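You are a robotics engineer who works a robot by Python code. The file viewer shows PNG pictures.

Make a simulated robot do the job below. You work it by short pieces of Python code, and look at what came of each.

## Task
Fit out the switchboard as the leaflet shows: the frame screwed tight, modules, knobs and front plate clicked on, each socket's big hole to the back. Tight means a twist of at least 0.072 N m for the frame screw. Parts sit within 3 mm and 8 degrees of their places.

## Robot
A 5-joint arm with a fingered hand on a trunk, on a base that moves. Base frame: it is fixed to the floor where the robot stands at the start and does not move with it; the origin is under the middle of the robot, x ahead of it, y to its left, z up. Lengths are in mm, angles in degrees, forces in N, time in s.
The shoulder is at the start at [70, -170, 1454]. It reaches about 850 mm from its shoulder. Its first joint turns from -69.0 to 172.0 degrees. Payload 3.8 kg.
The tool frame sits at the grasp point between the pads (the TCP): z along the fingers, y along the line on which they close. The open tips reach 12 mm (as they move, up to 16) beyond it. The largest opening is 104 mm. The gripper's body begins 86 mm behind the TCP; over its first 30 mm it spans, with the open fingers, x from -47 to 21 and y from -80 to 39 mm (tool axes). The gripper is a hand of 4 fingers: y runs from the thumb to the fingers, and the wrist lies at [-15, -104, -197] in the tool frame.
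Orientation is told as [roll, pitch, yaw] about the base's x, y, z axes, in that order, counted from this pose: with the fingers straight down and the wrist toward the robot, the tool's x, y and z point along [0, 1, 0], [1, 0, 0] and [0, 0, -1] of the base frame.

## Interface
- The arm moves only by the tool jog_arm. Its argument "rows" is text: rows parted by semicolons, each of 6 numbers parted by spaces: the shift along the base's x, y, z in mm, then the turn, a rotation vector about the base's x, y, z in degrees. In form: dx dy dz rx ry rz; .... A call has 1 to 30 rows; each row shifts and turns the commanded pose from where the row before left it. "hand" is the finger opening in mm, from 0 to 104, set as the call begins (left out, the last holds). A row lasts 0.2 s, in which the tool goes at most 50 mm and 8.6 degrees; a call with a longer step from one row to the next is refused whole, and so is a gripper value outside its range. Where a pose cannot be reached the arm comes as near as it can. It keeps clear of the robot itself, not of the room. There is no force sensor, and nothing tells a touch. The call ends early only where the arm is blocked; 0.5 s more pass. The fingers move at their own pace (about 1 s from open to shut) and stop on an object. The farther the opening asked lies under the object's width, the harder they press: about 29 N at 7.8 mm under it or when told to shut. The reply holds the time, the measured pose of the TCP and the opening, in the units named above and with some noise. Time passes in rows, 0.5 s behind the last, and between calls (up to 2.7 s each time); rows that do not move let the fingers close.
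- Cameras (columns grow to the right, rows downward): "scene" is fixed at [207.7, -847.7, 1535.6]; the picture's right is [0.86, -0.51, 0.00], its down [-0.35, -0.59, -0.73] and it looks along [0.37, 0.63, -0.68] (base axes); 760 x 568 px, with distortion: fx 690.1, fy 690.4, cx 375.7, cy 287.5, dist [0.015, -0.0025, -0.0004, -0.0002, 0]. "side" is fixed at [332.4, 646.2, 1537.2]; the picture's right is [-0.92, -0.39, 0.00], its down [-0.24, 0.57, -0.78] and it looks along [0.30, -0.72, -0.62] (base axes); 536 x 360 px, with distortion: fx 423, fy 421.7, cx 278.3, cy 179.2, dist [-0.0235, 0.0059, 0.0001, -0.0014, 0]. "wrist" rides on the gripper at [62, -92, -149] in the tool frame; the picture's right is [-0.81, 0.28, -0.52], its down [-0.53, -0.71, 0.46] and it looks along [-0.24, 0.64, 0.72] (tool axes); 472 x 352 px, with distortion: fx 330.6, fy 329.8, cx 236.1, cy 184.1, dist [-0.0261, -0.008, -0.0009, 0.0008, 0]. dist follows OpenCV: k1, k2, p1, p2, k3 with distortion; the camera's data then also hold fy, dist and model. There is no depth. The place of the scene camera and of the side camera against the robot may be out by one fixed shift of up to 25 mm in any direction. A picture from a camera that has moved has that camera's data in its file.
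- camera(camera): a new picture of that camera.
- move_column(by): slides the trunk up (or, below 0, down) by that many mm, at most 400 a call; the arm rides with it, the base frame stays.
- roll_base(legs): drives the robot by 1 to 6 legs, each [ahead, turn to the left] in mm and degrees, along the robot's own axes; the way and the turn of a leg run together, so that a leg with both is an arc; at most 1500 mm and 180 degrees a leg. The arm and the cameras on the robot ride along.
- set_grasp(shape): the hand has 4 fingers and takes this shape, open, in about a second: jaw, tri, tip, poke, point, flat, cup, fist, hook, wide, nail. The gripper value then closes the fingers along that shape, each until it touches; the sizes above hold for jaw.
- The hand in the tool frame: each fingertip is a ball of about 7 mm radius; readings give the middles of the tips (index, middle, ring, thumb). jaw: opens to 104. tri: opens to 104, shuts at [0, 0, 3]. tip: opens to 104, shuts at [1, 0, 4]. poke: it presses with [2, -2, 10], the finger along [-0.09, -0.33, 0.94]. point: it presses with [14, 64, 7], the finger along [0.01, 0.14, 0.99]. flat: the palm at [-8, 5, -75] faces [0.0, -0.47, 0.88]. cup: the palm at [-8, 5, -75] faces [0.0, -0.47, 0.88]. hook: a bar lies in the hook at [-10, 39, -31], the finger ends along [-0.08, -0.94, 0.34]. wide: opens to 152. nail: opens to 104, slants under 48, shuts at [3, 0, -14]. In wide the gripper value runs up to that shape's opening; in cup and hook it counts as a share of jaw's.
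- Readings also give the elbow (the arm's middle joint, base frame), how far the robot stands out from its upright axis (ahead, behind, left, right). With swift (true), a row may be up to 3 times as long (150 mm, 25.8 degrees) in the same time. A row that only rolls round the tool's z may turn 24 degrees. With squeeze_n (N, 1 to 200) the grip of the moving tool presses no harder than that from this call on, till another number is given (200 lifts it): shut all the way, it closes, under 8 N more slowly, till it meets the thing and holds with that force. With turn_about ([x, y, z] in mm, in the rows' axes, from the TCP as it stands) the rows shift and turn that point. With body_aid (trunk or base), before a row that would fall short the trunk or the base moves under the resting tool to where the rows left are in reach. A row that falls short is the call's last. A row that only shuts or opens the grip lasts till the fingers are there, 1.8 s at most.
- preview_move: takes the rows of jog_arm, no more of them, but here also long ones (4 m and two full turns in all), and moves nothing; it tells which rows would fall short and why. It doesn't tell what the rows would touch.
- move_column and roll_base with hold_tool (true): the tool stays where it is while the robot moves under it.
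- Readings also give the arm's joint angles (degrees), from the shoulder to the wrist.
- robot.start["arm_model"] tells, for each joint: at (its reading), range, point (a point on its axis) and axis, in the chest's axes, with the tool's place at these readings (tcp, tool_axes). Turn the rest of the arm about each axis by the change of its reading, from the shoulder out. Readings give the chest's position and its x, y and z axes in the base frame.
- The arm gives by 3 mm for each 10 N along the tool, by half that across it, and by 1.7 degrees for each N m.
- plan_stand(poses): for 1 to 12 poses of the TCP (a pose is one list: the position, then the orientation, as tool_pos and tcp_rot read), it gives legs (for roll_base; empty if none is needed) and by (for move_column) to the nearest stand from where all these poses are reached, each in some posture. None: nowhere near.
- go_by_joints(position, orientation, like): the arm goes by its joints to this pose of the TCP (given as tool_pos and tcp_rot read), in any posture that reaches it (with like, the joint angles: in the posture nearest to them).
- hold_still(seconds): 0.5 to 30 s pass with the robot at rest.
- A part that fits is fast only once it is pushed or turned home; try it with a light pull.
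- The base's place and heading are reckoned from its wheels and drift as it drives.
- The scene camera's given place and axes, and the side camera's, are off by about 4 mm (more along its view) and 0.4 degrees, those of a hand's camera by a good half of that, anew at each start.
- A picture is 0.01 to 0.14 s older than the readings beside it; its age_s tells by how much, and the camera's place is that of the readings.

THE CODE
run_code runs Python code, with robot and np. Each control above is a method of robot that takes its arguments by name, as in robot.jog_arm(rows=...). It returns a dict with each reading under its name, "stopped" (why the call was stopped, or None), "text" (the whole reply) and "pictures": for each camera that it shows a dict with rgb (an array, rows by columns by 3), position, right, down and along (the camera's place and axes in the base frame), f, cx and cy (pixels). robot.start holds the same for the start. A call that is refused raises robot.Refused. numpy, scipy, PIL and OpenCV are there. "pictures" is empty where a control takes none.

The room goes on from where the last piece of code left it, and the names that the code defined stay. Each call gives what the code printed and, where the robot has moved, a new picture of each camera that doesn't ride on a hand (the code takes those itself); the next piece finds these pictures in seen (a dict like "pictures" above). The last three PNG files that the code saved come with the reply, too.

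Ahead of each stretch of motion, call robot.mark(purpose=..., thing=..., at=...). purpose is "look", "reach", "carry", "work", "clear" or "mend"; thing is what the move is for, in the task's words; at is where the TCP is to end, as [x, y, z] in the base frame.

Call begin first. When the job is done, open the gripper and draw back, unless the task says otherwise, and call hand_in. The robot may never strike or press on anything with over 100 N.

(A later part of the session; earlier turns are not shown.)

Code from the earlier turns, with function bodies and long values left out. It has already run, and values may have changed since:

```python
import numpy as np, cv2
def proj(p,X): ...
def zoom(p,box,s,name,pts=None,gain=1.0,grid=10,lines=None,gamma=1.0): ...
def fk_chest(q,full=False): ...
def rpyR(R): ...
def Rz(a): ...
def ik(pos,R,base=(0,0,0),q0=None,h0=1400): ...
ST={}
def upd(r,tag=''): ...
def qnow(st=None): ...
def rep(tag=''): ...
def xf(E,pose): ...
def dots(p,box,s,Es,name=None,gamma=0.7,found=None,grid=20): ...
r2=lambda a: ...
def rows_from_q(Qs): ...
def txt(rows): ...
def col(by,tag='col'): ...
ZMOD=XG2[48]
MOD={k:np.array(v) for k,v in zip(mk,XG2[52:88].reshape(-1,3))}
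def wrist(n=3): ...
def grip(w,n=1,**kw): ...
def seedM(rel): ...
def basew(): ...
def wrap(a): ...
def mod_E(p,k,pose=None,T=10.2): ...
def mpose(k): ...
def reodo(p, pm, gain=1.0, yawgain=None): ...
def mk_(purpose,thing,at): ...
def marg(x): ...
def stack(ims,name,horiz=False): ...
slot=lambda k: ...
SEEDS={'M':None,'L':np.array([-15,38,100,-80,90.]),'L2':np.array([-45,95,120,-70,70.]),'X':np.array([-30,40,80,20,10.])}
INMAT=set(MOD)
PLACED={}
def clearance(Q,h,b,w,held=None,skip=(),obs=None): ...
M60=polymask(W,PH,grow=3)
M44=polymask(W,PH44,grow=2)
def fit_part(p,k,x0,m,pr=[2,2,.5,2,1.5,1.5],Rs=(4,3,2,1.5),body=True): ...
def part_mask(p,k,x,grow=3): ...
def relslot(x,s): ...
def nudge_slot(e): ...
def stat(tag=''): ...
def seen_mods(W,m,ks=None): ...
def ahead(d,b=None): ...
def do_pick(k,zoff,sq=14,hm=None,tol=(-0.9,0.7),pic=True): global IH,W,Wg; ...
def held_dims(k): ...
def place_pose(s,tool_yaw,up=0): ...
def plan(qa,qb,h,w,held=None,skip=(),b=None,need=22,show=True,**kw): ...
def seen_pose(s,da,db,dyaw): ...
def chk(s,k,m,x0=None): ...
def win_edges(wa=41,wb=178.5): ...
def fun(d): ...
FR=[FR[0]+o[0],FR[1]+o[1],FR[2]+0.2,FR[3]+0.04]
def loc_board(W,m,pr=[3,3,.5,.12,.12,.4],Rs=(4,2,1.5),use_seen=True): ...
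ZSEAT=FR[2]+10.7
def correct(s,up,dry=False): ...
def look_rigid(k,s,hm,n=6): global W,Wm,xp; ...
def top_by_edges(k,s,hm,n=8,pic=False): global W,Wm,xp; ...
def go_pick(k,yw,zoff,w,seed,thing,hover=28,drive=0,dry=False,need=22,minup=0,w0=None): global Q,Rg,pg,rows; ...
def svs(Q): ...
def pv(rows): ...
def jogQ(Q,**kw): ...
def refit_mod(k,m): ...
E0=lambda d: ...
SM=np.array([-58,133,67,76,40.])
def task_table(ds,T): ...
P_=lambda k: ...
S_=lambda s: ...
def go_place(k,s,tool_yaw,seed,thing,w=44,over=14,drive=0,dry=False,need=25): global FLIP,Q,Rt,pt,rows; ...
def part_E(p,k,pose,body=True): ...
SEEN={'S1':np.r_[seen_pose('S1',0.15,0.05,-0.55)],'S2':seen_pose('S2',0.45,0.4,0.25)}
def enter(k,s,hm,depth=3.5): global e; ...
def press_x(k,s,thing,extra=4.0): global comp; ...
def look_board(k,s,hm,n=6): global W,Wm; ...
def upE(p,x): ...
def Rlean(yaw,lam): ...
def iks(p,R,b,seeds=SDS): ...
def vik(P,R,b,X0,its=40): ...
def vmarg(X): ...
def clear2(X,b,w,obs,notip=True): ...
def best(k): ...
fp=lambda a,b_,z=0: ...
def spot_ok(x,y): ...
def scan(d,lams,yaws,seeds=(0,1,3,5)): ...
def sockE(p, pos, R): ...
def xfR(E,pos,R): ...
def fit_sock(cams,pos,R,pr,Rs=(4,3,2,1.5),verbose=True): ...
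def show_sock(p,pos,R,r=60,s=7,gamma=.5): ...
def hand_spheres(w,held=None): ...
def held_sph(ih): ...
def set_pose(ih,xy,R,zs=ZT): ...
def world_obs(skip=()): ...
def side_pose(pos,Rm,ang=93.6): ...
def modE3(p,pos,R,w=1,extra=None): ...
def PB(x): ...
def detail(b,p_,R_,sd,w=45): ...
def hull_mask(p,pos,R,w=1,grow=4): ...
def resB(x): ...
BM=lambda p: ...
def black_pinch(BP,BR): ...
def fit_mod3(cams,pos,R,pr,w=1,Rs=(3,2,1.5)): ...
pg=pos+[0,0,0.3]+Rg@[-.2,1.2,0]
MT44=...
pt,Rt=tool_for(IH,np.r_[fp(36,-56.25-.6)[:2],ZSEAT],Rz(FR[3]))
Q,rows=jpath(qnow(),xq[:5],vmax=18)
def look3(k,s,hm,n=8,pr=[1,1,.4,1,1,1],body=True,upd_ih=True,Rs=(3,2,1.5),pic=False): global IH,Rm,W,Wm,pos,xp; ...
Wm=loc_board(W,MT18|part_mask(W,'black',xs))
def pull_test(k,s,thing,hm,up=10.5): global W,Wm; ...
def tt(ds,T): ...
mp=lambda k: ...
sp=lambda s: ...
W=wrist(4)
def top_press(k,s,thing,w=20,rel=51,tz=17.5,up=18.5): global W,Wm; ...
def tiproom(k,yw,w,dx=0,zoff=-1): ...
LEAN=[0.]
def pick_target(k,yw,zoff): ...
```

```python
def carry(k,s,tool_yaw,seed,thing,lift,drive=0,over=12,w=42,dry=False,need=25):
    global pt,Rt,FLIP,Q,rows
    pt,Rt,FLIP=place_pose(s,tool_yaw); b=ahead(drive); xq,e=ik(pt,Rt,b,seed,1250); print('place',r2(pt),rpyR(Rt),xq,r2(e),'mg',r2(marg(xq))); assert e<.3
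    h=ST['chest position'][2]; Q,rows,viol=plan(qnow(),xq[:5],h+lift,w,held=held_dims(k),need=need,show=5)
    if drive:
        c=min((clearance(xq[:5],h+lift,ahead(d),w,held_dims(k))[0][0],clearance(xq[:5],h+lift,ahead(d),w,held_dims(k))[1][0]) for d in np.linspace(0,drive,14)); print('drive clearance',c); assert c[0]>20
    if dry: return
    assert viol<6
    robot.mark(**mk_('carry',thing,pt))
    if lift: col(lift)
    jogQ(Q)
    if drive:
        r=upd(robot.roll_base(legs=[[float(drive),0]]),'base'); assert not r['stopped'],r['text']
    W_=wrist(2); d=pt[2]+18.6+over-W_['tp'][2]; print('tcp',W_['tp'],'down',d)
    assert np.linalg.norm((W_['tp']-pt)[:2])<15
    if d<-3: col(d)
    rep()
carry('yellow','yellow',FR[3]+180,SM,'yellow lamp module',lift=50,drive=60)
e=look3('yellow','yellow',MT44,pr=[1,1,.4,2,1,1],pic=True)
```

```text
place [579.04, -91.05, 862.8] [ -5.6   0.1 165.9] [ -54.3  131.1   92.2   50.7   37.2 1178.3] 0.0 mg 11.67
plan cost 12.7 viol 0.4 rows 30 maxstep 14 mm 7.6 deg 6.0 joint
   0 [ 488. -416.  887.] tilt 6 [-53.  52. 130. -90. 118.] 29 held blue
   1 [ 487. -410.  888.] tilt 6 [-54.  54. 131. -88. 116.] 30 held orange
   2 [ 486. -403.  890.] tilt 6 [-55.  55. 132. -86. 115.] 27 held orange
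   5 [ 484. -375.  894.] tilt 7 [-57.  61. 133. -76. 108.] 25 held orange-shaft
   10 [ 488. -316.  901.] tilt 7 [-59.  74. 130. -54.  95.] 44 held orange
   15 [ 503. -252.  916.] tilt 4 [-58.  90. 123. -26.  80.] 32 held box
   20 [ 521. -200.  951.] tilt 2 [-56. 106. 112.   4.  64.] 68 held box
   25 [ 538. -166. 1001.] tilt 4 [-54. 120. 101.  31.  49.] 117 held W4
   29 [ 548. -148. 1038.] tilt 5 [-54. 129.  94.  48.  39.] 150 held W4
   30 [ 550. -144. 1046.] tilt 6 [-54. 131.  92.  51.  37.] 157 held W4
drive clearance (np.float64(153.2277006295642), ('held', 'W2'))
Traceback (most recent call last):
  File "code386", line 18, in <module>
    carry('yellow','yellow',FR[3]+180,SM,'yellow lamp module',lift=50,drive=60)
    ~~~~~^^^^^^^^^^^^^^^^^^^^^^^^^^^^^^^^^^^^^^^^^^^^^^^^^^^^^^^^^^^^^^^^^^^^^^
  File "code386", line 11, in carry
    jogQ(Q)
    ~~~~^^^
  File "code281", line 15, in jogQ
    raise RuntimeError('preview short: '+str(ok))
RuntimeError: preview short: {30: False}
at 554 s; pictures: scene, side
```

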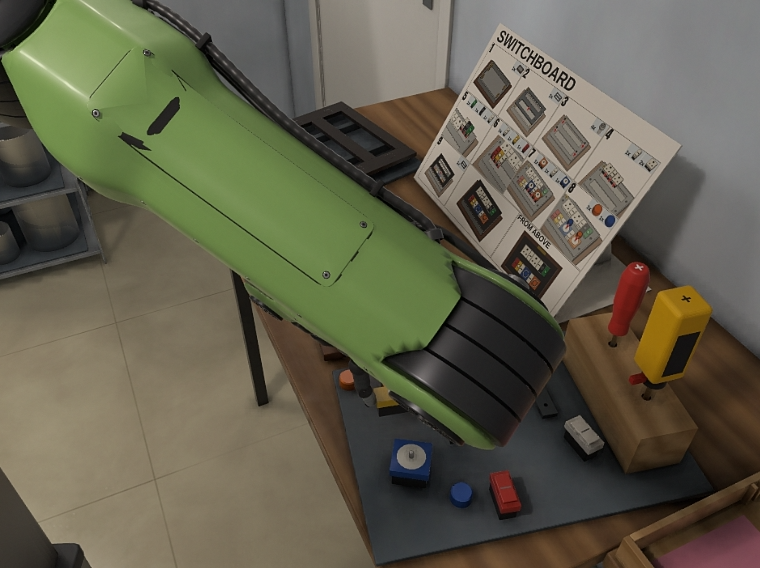

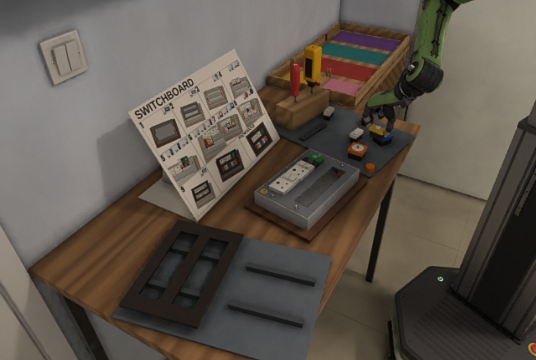

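```python
r=robot.preview_move(rows=txt(rows_from_q(Q))); print(r['text'][:700])
def rsQ(Q,n): n0=len(Q)-1; return np.array([np.interp(np.linspace(0,n0,n+1),np.arange(n0+1),Q[:,j]) for j in range(5)]).T
for m,n in ((20,20),(20,24),(20,30),(15,15),(15,25),(24,30)):
    print(m,n,pv(rows_from_q(rsQ(Q[:m+1],n))))
def smin(q):
    p,R,pts,axs=fk_chest(q,True); J=np.array([np.r_[np.cross(axs[i],p-pts[i]),200*axs[i]] for i in range(5)]).T; return np.linalg.svd(J)[1][-1]
print([round(smin(q)) for q in Q])
```

```text
would fall short: row 16, 19, 21, 22, 23, 24, 25, 26, 27, 29 (row 16: the arm can't take that pose from this posture; short by 13.0 mm and 8.0 degrees; another posture of the arm reaches the last pose; with body_aid the robot looks for a place from which the rows are in reach)
fingertips at the last pose, as now bent (base frame): [[523.0, -136.0, 1040.0], [551.0, -140.0, 1101.0], [557.0, -126.0, 1110.0], [576.0, -149.0, 1041.0]]
20 20 would fall short: row 16, 19 (row 16: the arm can't take that pose from this posture; short by 13.0 mm and 8.0 degrees; no clear posture reaches the last pose f
20 24 would fall short: row 19, 23 (row 19: the arm can't take that pose from this posture; short by 11.0 mm and 6.0 degrees; no clear posture reaches the last pose f
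20 30 would fall short: row 24 (row 24: the arm can't take that pose from this posture; short by 5.0 mm and 3.0 degrees; no clear posture reaches the last pose from h
15 15 every row is in reach
15 25 would fall short: row 24 (row 24: the arm can't take that pose from this posture; short by 4.0 mm and 2.0 degrees; no clear posture reaches the last pose from h
24 30 would fall short: row 18, 23, 25, 27, 29, 30 (row 18: the arm can't take that pose from this posture; short by 11.0 mm and 6.0 degrees; no clear posture reaches
[61, 57, 53, 49, 44, 40, 36, 33, 32, 32, 35, 38, 43, 49, 56, 62, 70, 77, 85, 91, 94, 97, 100, 104, 107, 111, 114, 116, 118, 119, 119]
at 554 s; pictures: scene, side
```

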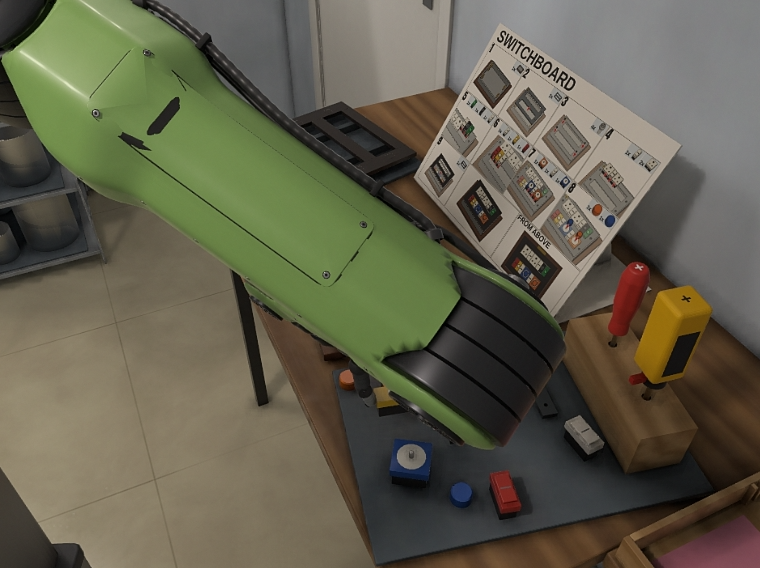

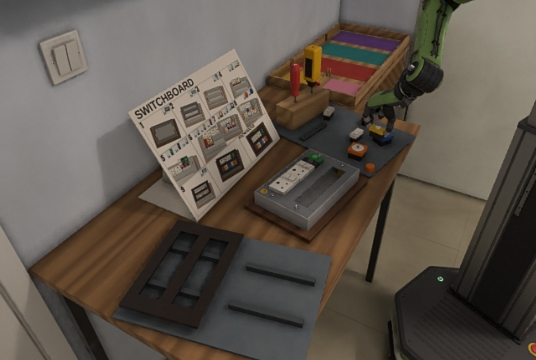

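```python
def jog2(Q,m,**kw):
    jogQ(Q[:m+1],**kw); Q2=Q[m:].copy(); dq=qnow()-Q2[0]; Q2+=dq*np.linspace(1,0,len(Q2))[:,None]; jogQ(Q2)
Qy=Q.copy()
jog2(Qy,12); rep()
r=upd(robot.roll_base(legs=[[60.,0]]),'base'); assert not r['stopped'],r['text']
W_=wrist(2); d=pt[2]+18.6+12-W_['tp'][2]; print('tcp',W_['tp'],'down',d); assert np.linalg.norm((W_['tp']-pt)[:2])<15
col(d); rep()
e=look3('yellow','yellow',MT44,pr=[1,1,.4,2,1,1],pic=True)
```

```text
t 561.3 tcp [548.1, -143.7, 1040.3] [-5.4, -0.1, 166.4] gap 39.1 q [-54.7 131.1  92.   51.   36.9] h 1358.5 base [  50.9 -353.    61.6] model err [-0.  -0.6 -0.8] [0.02, 0.05, 0.03] 
tcp [ 579.1  -93.1 1040.9] down -147.49956285549786
 t 565.1 tcp [577.4, -89.9, 894.5] [-5.4, -0.1, 166.4] gap 39.1 q [-54.6 131.1  91.9  51.2  36.9] h 1210.9 base [  78.6 -299.7   61.6] model err [ 1.1 -0.4 -0.1] [-0.05, 0.03, -0.0] 
fit [(53, 33), (58, 58), (0, 0), (7, 0), (36, 28), (4, 4), (0, 0)]
[1.01, -2.14, 0.97, -0.04, 0.04, 0.09] tcp [580.1 -93.2 895. ] [ -5.4  -0.1 166.2]
fit [(60, 51)]
d [-0.17, 0.02, -0.02, -0.37, -0.36, 0.21] sd [0.15, 0.19, 0.35, 0.19, 0.24, 0.14]
bottom in slot axes [1.5, -2.08, 13.59] top [1.38, -1.84, 42.89] yaw 0.54 lean toward a,b [-0.24, 0.49]
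at 565 s; pictures: scene, side, v160.png
```

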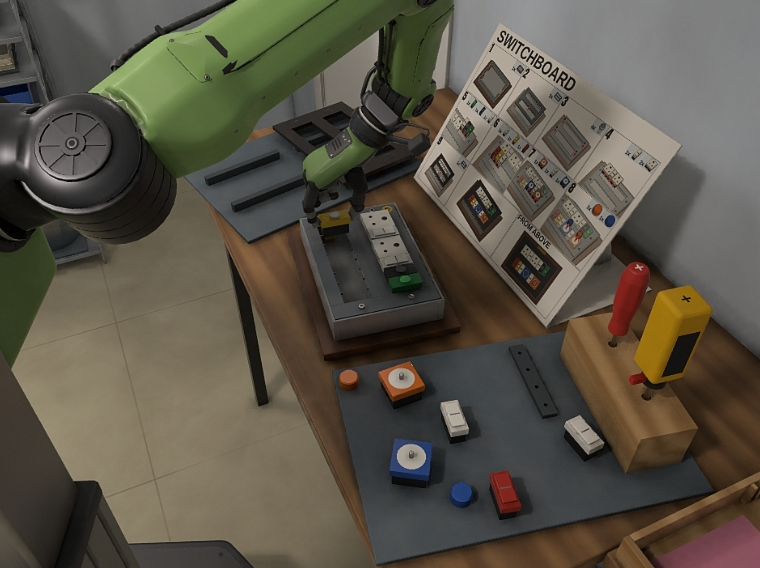

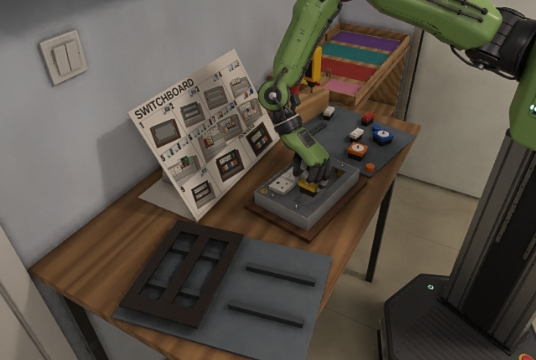

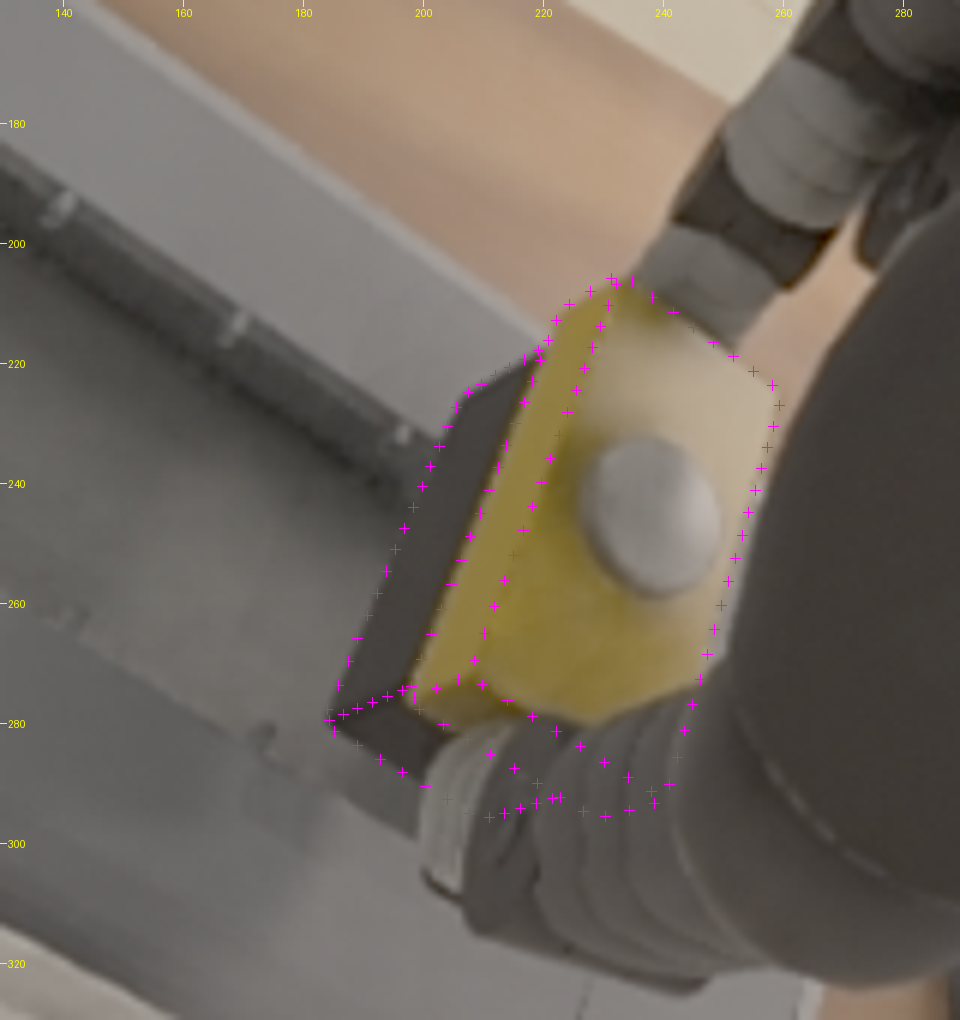

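```python
ribs=np.array([fp(a,b_,0) for a in (-55.5,-16.5) for b_ in np.arange(-67.5,68,22.5)])
zoom(Wm,(0,60,400,352),4.5,'a.png',pts=proj(Wm,np.vstack([np.vstack(Wm['E'])[::2,:3]])),gamma=.6,grid=20,lines=[proj(Wm,np.array([r_-Rz(FR[3])@[1.5,0,0],r_+Rz(FR[3])@[1.5,0,0]])) for r_ in ribs])
```

```text
at 565 s; pictures: a.png
```

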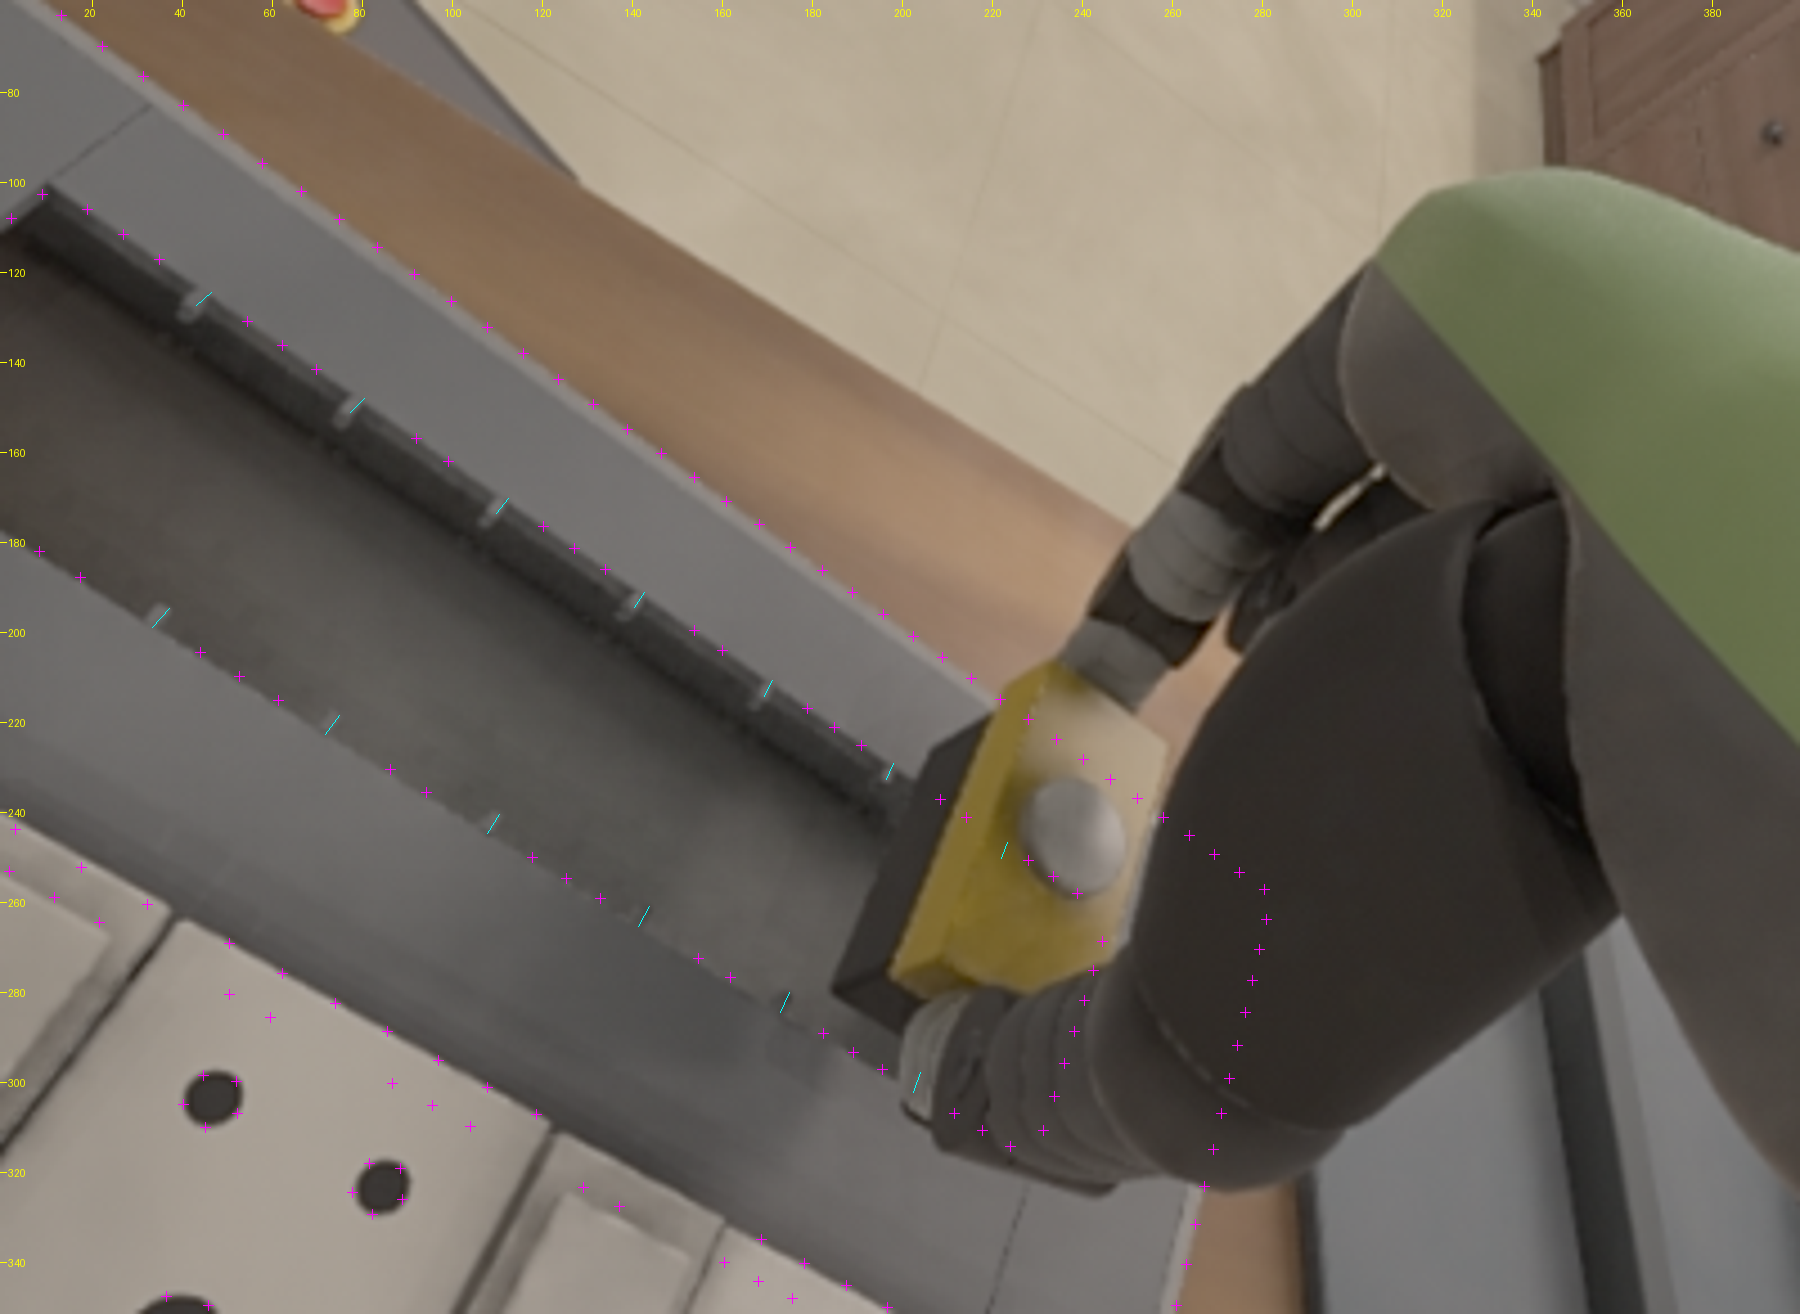

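```python
def align(k,s,tb=(0.,0.),hm=None,tol=.55,maxn=3):
    global e
    hm=MT44 if hm is None else hm; t=np.array([tb[0],tb[1],0.])
    if np.abs((e-t)[:2]).max()>tol: dz=nudge_slot(e-t)
    else: dz=0
    if e[2]+dz>4.5: col(-(e[2]+dz-3))
    for i in range(maxn):
        e=look3(k,s,hm,pr=[.3,.3,.3,.5,.3,.3],upd_ih=False)
        if np.abs((e-t)[:2]).max()<=tol+.08*i: return True
        if i<maxn-1: nudge_slot((e-t)*.9)
    return False
def enter3(k,s,hm=None,depth=4.5):
    global e
    hm=MT44 if hm is None else hm
    z1=Wm['tp'][2]; dd=e[2]+depth; col(-dd); e=look3(k,s,hm,pr=[.7,.7,.8,1,1,1],upd_ih=False,pic=True); c=dd-(z1-Wm['tp'][2]); print('compression',c); return e[2]<-2.5 and c<1.6
def to_catch(k,s,hm=None,top=15.3):
    global e
    hm=MT44 if hm is None else hm
    Wp=Wm; z1=Wm['tp'][2]; dd=min(e[2]+29.3-top,z1-FR[2]-13.6); col(-dd); stat(); e=look3(k,s,hm,pr=[.7,.7,1.5,1,1,1],upd_ih=False); c=dd-(z1-Wm['tp'][2]); print('compression',c,'tcp',Wm['tp'][2]-FR[2])
    stack([zoom(p,(150,170,290,320),6,None,gamma=.45) for p in (Wp,Wm)],'a.png',True); return e[2]+29.3
reodo(W,Wm,.6,.2)
if align('yellow','yellow') and enter3('yellow','yellow'): to_catch('yellow','yellow')
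```

```text
nudge [-0.92, 2.4, 0.0] [[-1.06, 2.32, 1.77, 0.1, -0.29, 0.25]] dz 1.78
fit [(51, 32), (58, 58), (0, 0), (6, 0), (34, 24), (4, 4), (0, 0)]
[-0.33, -0.36, 1.36, -0.03, 0.1, -0.0] tcp [578.6 -91.7 884.5] [ -5.5   0.1 166.1]
fit [(63, 53)]
d [-0.01, -0.01, -0.01, 0.03, -0.04, -0.01] sd [0.11, 0.13, 0.24, 0.17, 0.19, 0.13]
bottom in slot axes [-0.25, -0.96, 3.05] top [-0.5, -0.78, 32.35] yaw 0.43 lean toward a,b [-0.49, 0.34]
nudge [0.43, 0.78, 0.0] [[0.36, 0.75, 0.5, 0.05, -0.14, 0.03]] dz 0.5
fit [(53, 32), (59, 59), (0, 0), (8, 0), (38, 27), (4, 4), (0, 0)]
[-0.3, -0.54, 1.56, -0.04, 0.06, 0.13] tcp [580.6 -90.7 884. ] [ -5.7   0.3 166.5]
fit [(63, 52)]
d [-0.01, -0.0, 0.02, 0.02, 0.0, -0.02] sd [0.11, 0.13, 0.24, 0.17, 0.18, 0.12]
bottom in slot axes [1.55, 0.61, 2.61] top [1.2, 0.69, 31.91] yaw 0.86 lean toward a,b [-0.68, 0.15]
nudge [-1.49, -0.18, 0.0] [[-1.42, -0.16, 0.05, -0.05, 0.13, 0.09]] dz 0.04
fit [(51, 31), (57, 57), (0, 0), (7, 0), (36, 26), (4, 4), (0, 0)]
[0.55, -1.3, 0.88, -0.05, 0.06, 0.06] tcp [579.2 -90.7 883.8] [ -5.7   0.4 166.5]
fit [(63, 51)]
d [0.01, -0.01, -0.01, 0.05, -0.02, -0.0] sd [0.11, 0.13, 0.24, 0.17, 0.19, 0.12]
bottom in slot axes [0.17, 0.32, 2.43] top [-0.19, 0.37, 31.73] yaw 0.79 lean toward a,b [-0.71, 0.08]
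fit [(53, 30), (58, 58), (0, 0), (7, 0), (36, 25), (4, 4), (0, 0)]
[0.22, -0.51, 0.84, -0.08, 0.04, 0.13] tcp [578.8 -90.5 877.8] [ -5.7   0.4 166.5]
fit [(44, 35)]
d [0.3, -0.26, -0.22, 0.18, 0.18, -0.5] sd [0.25, 0.33, 0.61, 0.47, 0.4, 0.22]
bottom in slot axes [0.07, 0.23, -3.88] top [-0.21, 0.26, 25.42] yaw 0.32 lean toward a,b [-0.55, 0.05]
compression 0.8307590135848386
 t 569.2 z 867.2 rot [-5.8, 0.4, 166.7] gap 39.1 tips [0.0, 26.0, 4.0] [-9.6, -3.1, -57.5] [0.6, -29.2, 3.4] trunk 307.0
fit [(55, 33), (60, 57), (0, 0), (7, 1), (38, 27), (4, 4), (0, 0)]
[-0.14, -0.63, 2.09, -0.16, 0.0, 0.18] tcp [579.  -90.7 868.8] [ -5.6   0.4 166.6]
fit [(34, 28)]
d [0.25, -0.0, -0.05, -0.62, 0.11, -0.78] sd [0.33, 0.47, 0.89, 0.51, 0.64, 0.34]
bottom in slot axes [0.31, -0.07, -12.69] top [-0.13, 0.38, 16.6] yaw 0.15 lean toward a,b [-0.84, 0.87]
compression 1.129658773121264 tcp 15.465557135429208
at 569 s; pictures: scene, side, v161.png, a.png
```

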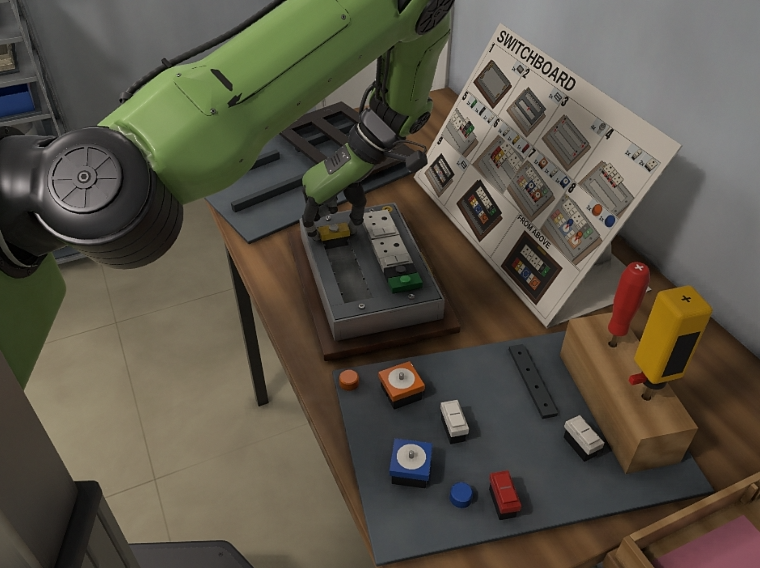

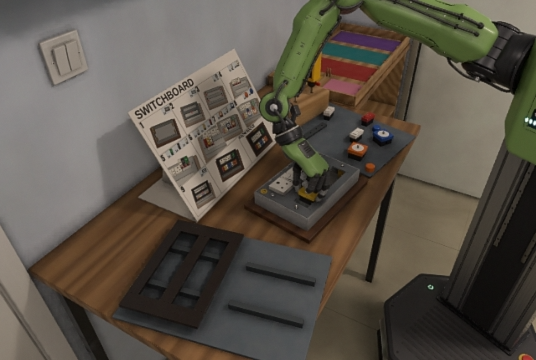

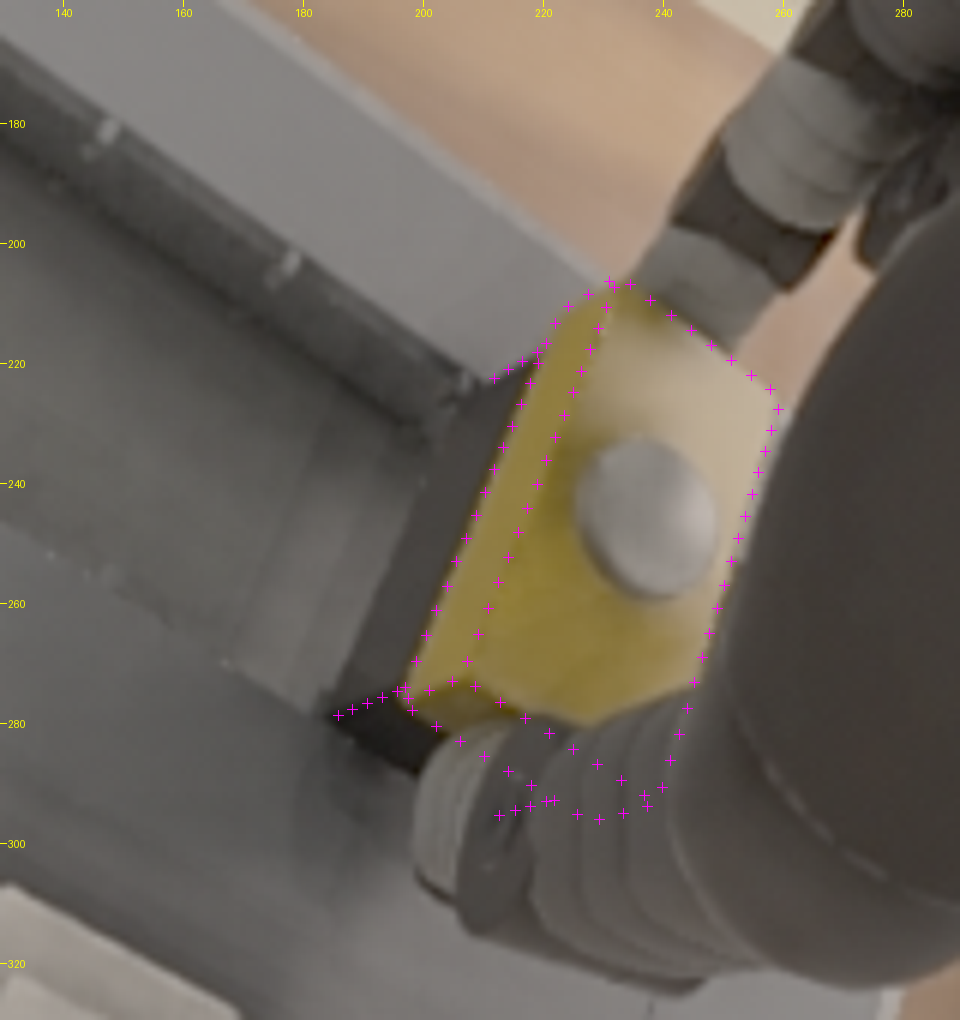

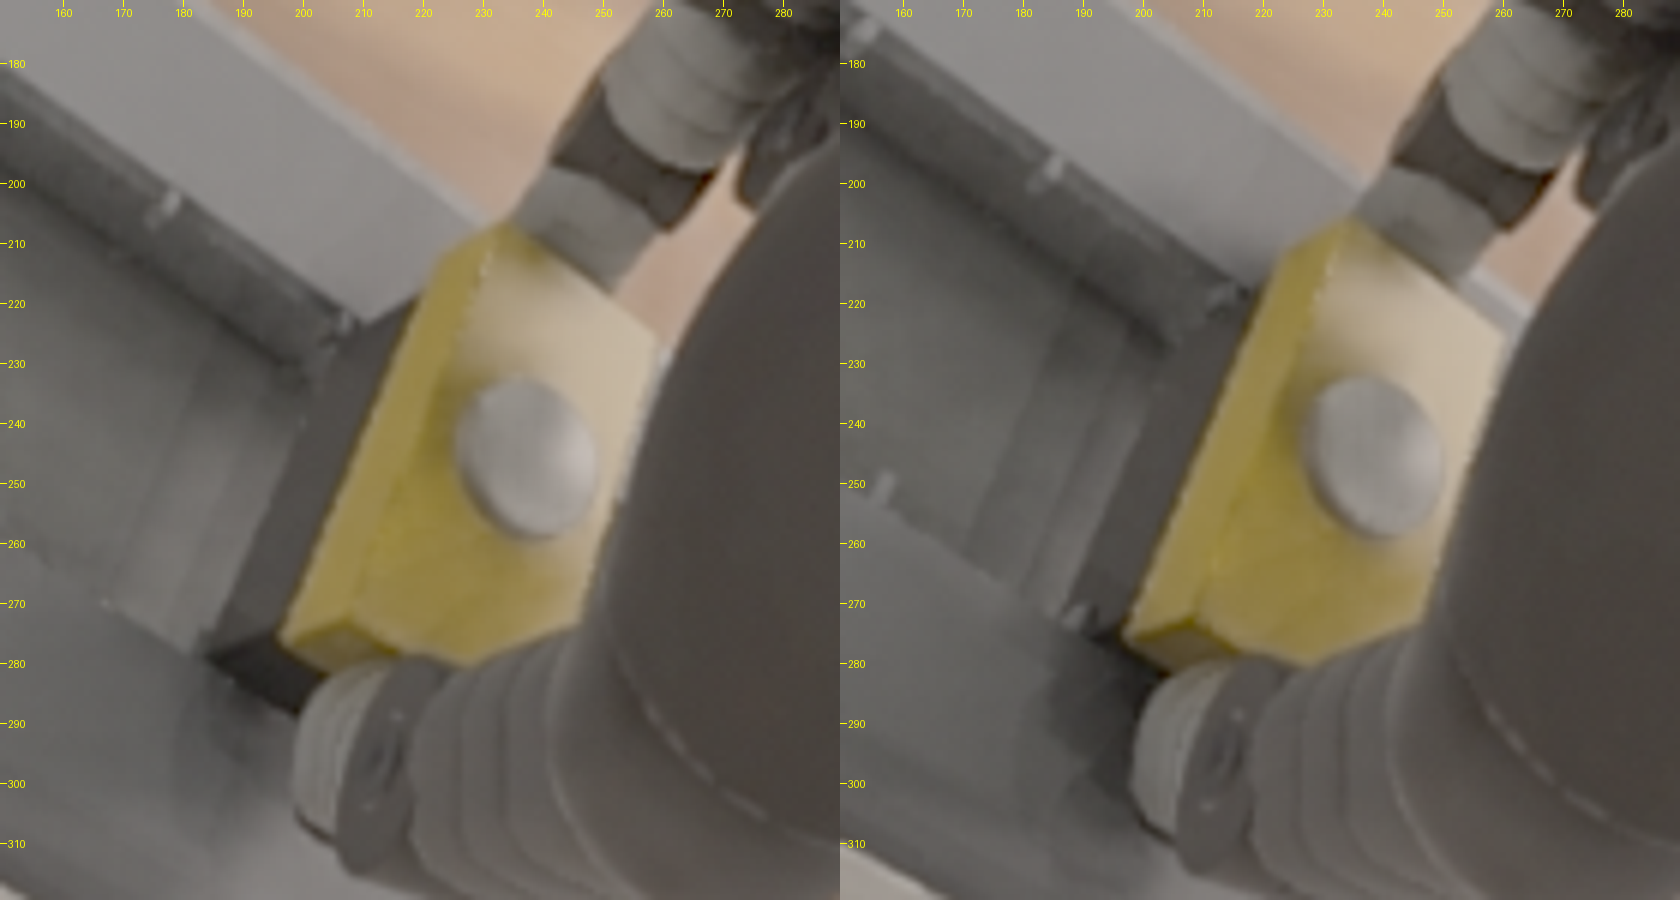

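```python
z=top_press('yellow','yellow','yellow lamp module',tz=16.3,up=18)
if z<24: pull_test('yellow','yellow','yellow lamp module',MT44)
xs=np.r_[slot('yellow')[:2],ZSEAT,FR[3]]; Wm=loc_board(W,MT44|part_mask(W,'yellow',xs)); xp,E=fit_part(Wm,'yellow',xs,MT44,pr=[.6,.6,2,1,1,1],Rs=(4,3,2,1.5),body=False); relslot(xp,'yellow')
```

```text
grip 51 gap 50.7 tips [[0.3, 31.9, 3.5], [-8.6, -3.6, -49.4], [-24.8, -6.9, -58.3], [-0.1, -34.7, 3.5]] t 570.5
grip 20 gap 22.4 tips [[0.5, 16.2, 2.3], [-9.5, -3.5, -50.2], [-25.0, -7.3, -59.2], [-0.1, -14.8, 2.0]] t 572.8
press t 573.7 z 875.6 rot [-5.8, 0.6, 166.6] gap 19.3 tips [0.3, 17.1, 4.1] [-8.5, -3.6, -46.4] [1.9, -13.3, 3.3] trunk 303.0
tcp 22.212859769322677 compression 5.912859769322676
grip 51 gap 49.9 tips [[0.3, 31.8, 4.4], [-9.7, -3.4, -47.1], [-25.8, -7.2, -56.5], [0.2, -34.5, 2.9]] t 575.6
grip 0 gap 41.6 tips [[-0.5, 26.1, 3.9], [-7.8, -3.3, -51.2], [-24.8, -7.1, -58.6], [0.2, -30.7, 3.4]] t 577.8
pull t 578.6 z 872.7 rot [-5.7, 0.3, 166.6] gap 39.8 tips [0.9, 24.3, 2.8] [-7.8, -3.3, -51.2] [-0.5, -29.9, 2.7] trunk 301.0
tcp from 13.144802308761768 to 18.619918092858256
fit [(56, 32), (59, 57), (0, 0), (6, 0), (36, 27), (4, 4), (0, 0)]
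[-0.35, -0.19, 1.24, -0.09, -0.05, 0.22] tcp [578.2 -90.5 873.2] [ -5.6   0.3 166.6]
fit [(44, 39)]
part [579.71, -90.51, 863.94, -14.3, -1.3, -0.29] d [0.3, -0.15, -0.06, 0.44, -1.3, -0.29] sd [0.19, 0.23, 0.42, 0.24, 0.46, 0.48]
bottom in slot axes [0.48, -0.73, -18.65] top [0.32, -0.07, 10.64] yaw 0.44 lean toward a,b [-0.3, 1.3]
at 579 s; pictures: scene, side, b.png, a.png
```

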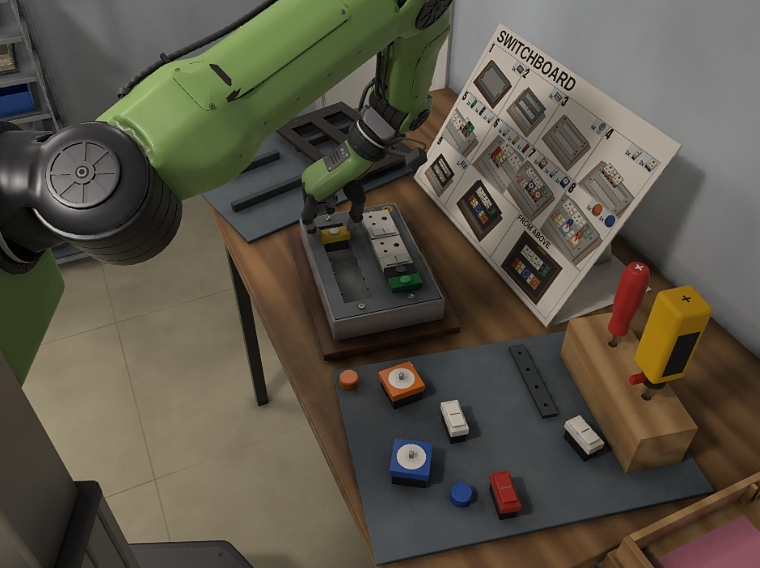

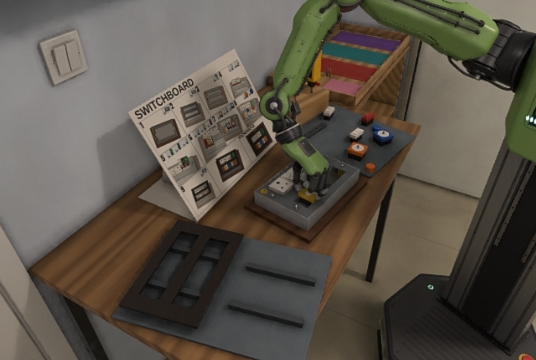

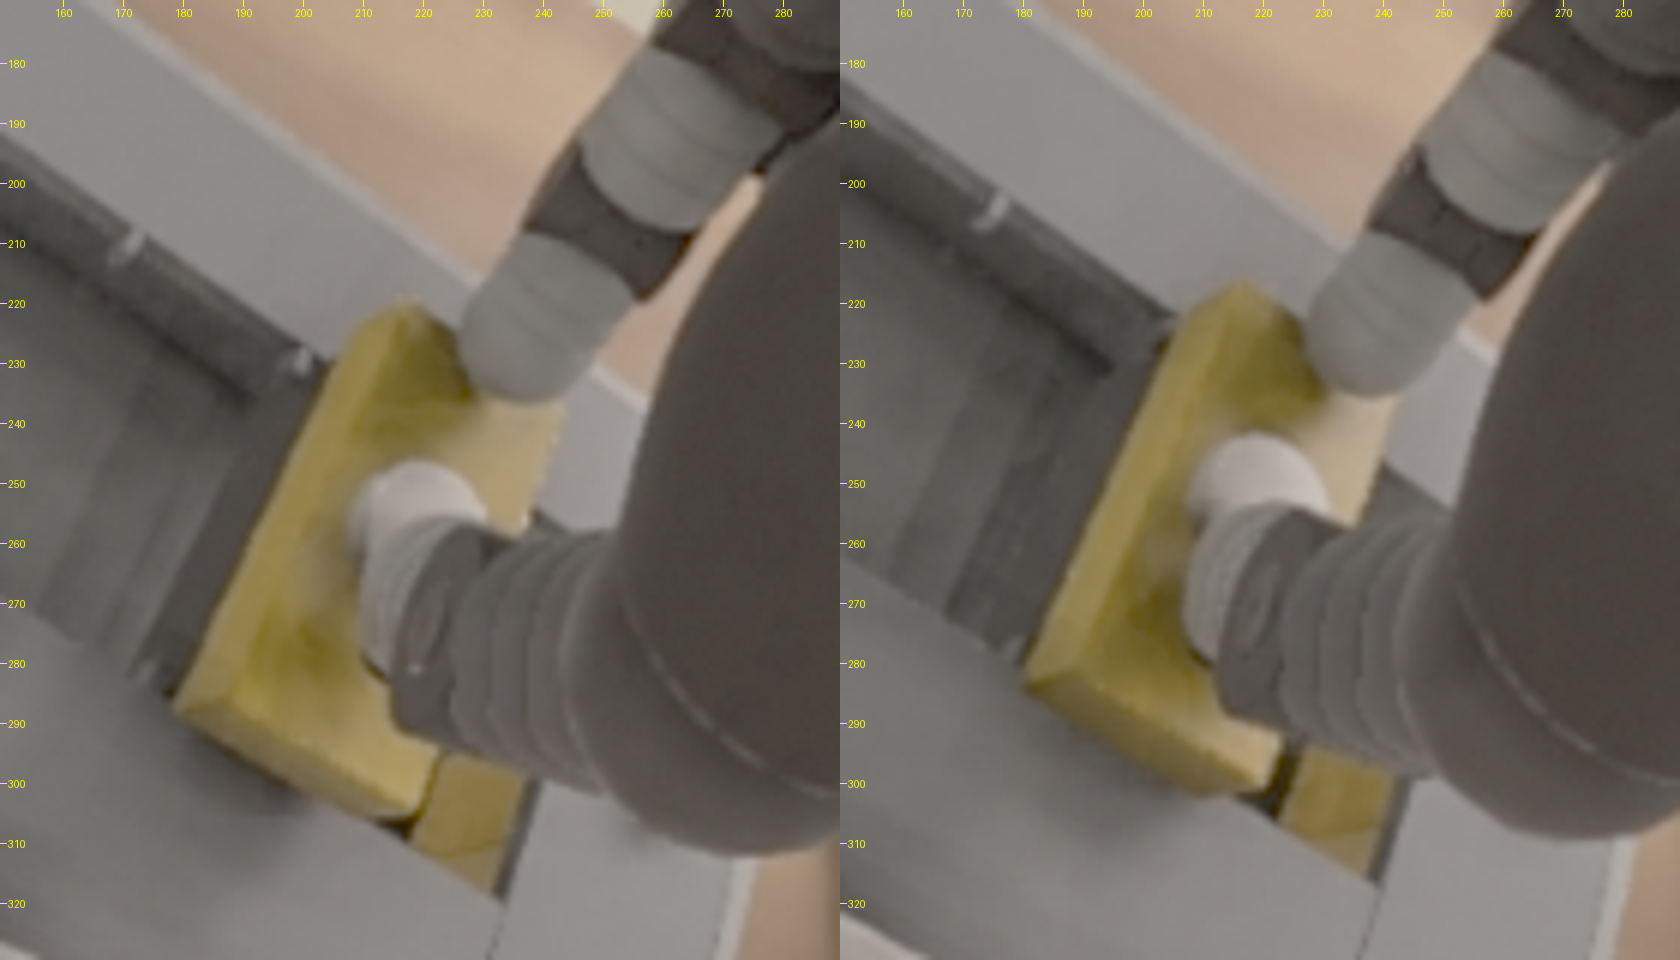

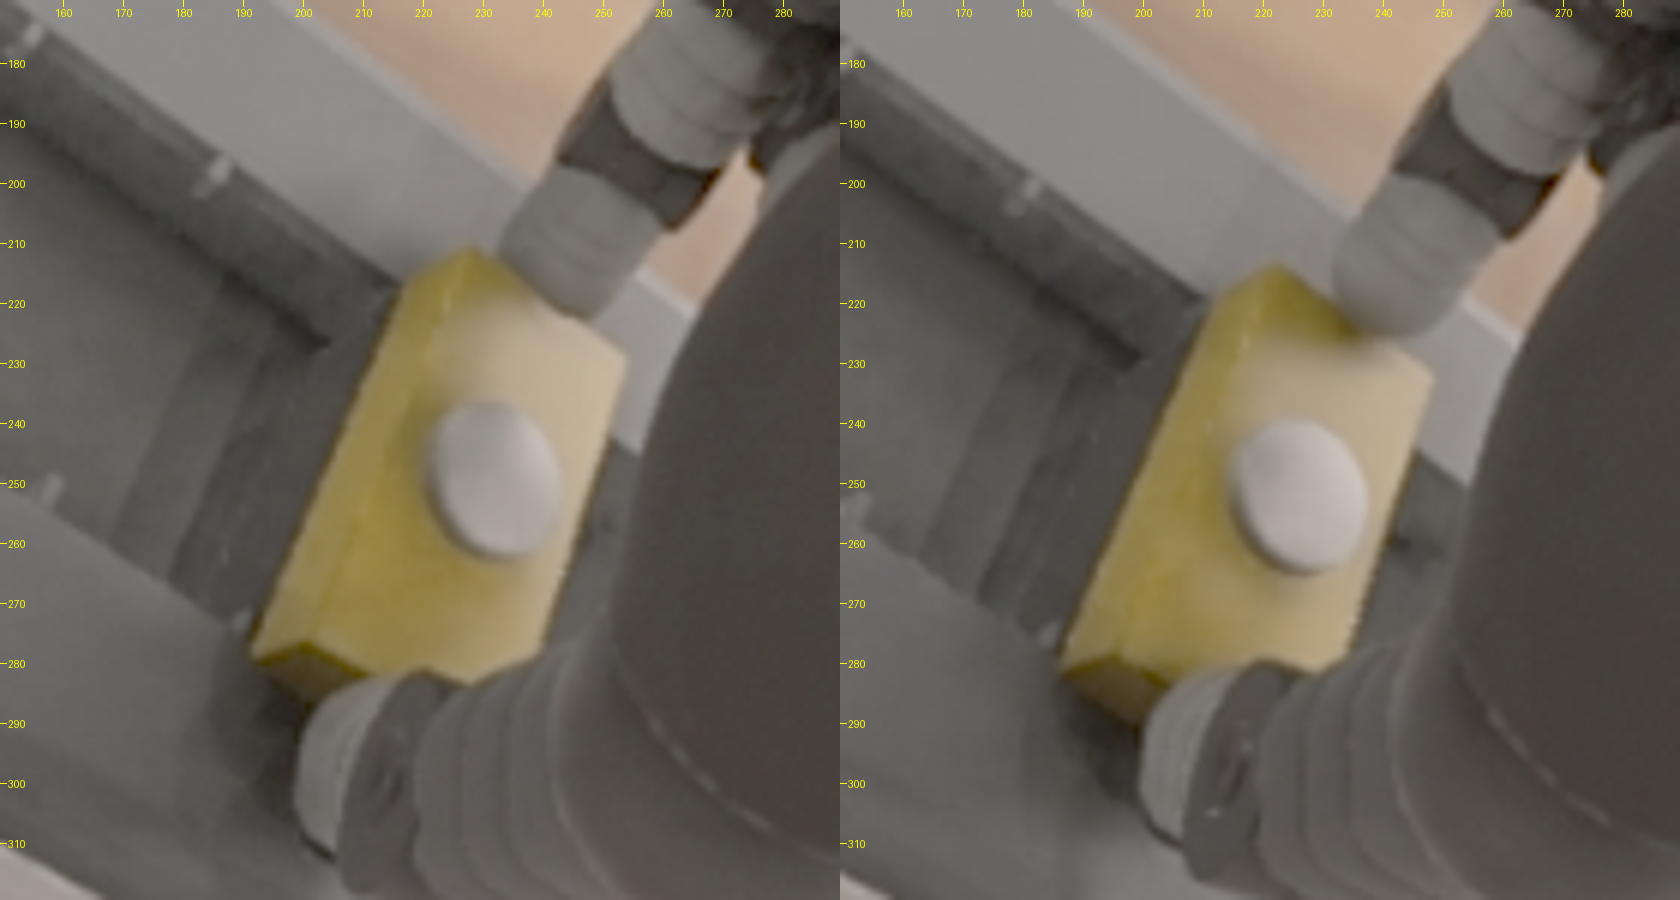

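```python
import inspect, time
PLACED['yellow']='yellow'; SEEN['yellow']=seen_pose('yellow',0.3,-0.1,0); LEAN[0]=0
print(PLACED, INMAT)
rep()
print(SM, SEEDS)
b=basew(); print(b, wrap(69.7-b[2]))
for yw in (69.7,):
    print(tiproom('red',yw,55))
```

```text
{'S2': 'S1', 'Wa': 'W2', 'Wb': 'W4', 'S1': 'S2', 'black': 'black', 'green': 'green', 'yellow': 'yellow'} {'W1', 'W3', 'red', 'orange', 'blue'}
 t 578.6 tcp [575.5, -88.3, 872.7] [-5.7, 0.3, 166.6] gap 39.8 q [-54.1 131.5  92.5  50.7  37. ] h 1186.2 base [  80.2 -300.5   61.6] model err [-0.5 -1.1  0.3] [-0.1, -0.11, -0.09] 
[-58. 133.  67.  76.  40.] {'M': None, 'L': array([-15.,  38., 100., -80.,  90.]), 'L2': array([-45.,  95., 120., -70.,  70.]), 'X': array([-30.,  40.,  80.,  20.,  10.])}
[  81.6 -300.4   61.3] 8.354937437973575
(31.7, 'knobblue')
at 579 s; pictures: none, as the robot has not moved
```

```python
go_pick('red',69.7,-1.0,55,seedM(8.4),'red module',minup=32,dry=True)
print(len(Q), Q[0], Q[-1])
p_=np.r_[slot('red')[:2],ZSEAT]
obs=world_obs(('red',))
for yw in (FR[3]+180,):
    for lam in (0,-4,-6,4):
        print(yw,lam); detail(basew(),p_,Rlean(yw,lam),SM,45)
```

```text
pick [ -58.    47.3   53.5   43.3   40.4 1426.7] 0.01 mg 8.05
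plan cost 13.8 viol 0.0 rows 18 maxstep 37 mm 6.9 deg 6.3 joint
   0 [ 578.  -89. 1141.] tilt 6 [-54. 132.  92.  51.  37.] 262 tip yellow
   1 [ 579. -104. 1129.] tilt 5 [-55. 128.  92.  51.  37.] 250 tip W2
   2 [ 580. -123. 1115.] tilt 6 [-56. 124.  92.  51.  38.] 235 tip W2
   4 [ 581. -169. 1082.] tilt 9 [-59. 114.  90.  51.  38.] 199 tip W4
   8 [ 581. -287. 1008.] tilt 13 [-63.  89.  83.  50.  40.] 139 tip green
   12 [ 570. -416.  938.] tilt 10 [-63.  66.  72.  47.  40.] 79 fore driver
   16 [ 551. -524.  881.] tilt 3 [-60.  51.  59.  45.  40.] 32 tip red
   17 [ 547. -544.  871.] tilt 2 [-59.  49.  56.  44.  40.] 23 tip red
   18 [ 543. -561.  863.] tilt 0 [-58.  47.  54.  43.  40.] 18 tip red
19 [-54.1 131.5  92.5  50.7  37. ] [-58.   47.3  53.5  43.3  40.4]
165.26171429451588 0
[  82. -300.   61.] [ -50.  137.   88.   62.   47. 1117.] 0.0 m10 ['upper 269 box', 'fore 140 S1', 'wrist 81 S1', 'cam 121 W2'] [[-0.03, -0.01, -0.24, 0.22, -0.02, -0.46], [0.33, 0.13, -0.05, 0.29, 0.26, -2.95]]
165.26171429451588 -4
[  82. -300.   61.] [ -49.  135.   90.   57.   44. 1128.] 0.0 m12 ['upper 278 box', 'fore 141 S1', 'wrist 81 S1', 'cam 117 W2'] [[-0.02, -0.01, -0.24, 0.22, -0.02, -0.46], [0.3, 0.13, -0.04, 0.25, 0.25, -2.58]]
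165.26171429451588 -6
[  82. -300.   61.] [ -49.  133.   91.   55.   42. 1133.] 0.0 m14 ['upper 281 box', 'fore 140 W2', 'wrist 81 S1', 'cam 115 W2'] [[-0.02, -0.01, -0.23, 0.22, -0.01, -0.46], [0.28, 0.14, -0.03, 0.22, 0.24, -2.43]]
165.26171429451588 4
[  82. -300.   61.] [ -50.  139.   85.   66.   51. 1103.] 0.0 m8 ['upper 258 box', 'fore 139 S1', 'wrist 80 S1', 'cam 124 W2'] [[-0.04, -0.01, -0.25, 0.22, -0.03, -0.45], [0.38, 0.13, -0.07, 0.36, 0.28, -3.47]]
at 579 s; pictures: none, as the robot has not moved
```

```python
robot.mark(**mk_('clear','yellow module',np.r_[slot('yellow')[:2],FR[2]+50]))
grip(55,1,squeeze_n=8)
go_pick('red',69.7,-1.0,55,seedM(8.4),'red module',minup=32)
```

```text
grip 55 gap 54.1 tips [[-0.7, 34.4, 4.0], [-8.1, -4.1, -46.4], [-24.8, -7.7, -55.7], [-1.6, -34.3, 2.6]] t 580.0
pick [ -57.9   47.3   53.5   43.3   40.4 1426.7] 0.01 mg 8.05
plan cost 13.8 viol 0.0 rows 18 maxstep 37 mm 6.9 deg 6.3 joint
   0 [ 578.  -90. 1140.] tilt 6 [-54. 132.  92.  51.  37.] 261 tip yellow
   1 [ 579. -105. 1129.] tilt 5 [-55. 128.  92.  51.  37.] 250 tip W2
   2 [ 580. -123. 1115.] tilt 6 [-57. 124.  91.  51.  38.] 234 tip W2
   4 [ 581. -169. 1082.] tilt 9 [-59. 114.  90.  51.  38.] 199 tip W4
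   8 [ 581. -287. 1008.] tilt 13 [-63.  89.  83.  50.  40.] 138 tip green
   12 [ 571. -416.  938.] tilt 10 [-63.  66.  72.  47.  40.] 79 fore driver
   16 [ 552. -524.  881.] tilt 3 [-60.  51.  59.  45.  40.] 32 tip red
   17 [ 547. -544.  871.] tilt 2 [-59.  49.  56.  44.  40.] 23 tip red
   18 [ 543. -561.  863.] tilt 0 [-58.  47.  54.  43.  40.] 18 tip red
 t 587.7 tcp [544.1, -558.2, 861.9] [0.1, 0.1, 70.0] gap 54.2 q [-57.8  47.3  53.4  43.3  40.5] h 1455.4 base [  79.2 -300.5   61.6] model err [ 1.2  0.2 -1.3] [-0.09, 0.17, 0.16] 
fit [(75, 70), (26, 21), (58, 56), (102, 93), (102, 84)]
[-1.29, -0.39, 0.17, 0.04, -0.16, -0.15] tcp [ 543.1 -560.5  862. ] [-0.1 -0.  69.5]
['W1', 'W3', 'red', 'orange', 'blue'] off [-0.04, -0.98, 26.13] yaw err -0.16
at 588 s; pictures: scene, side
```

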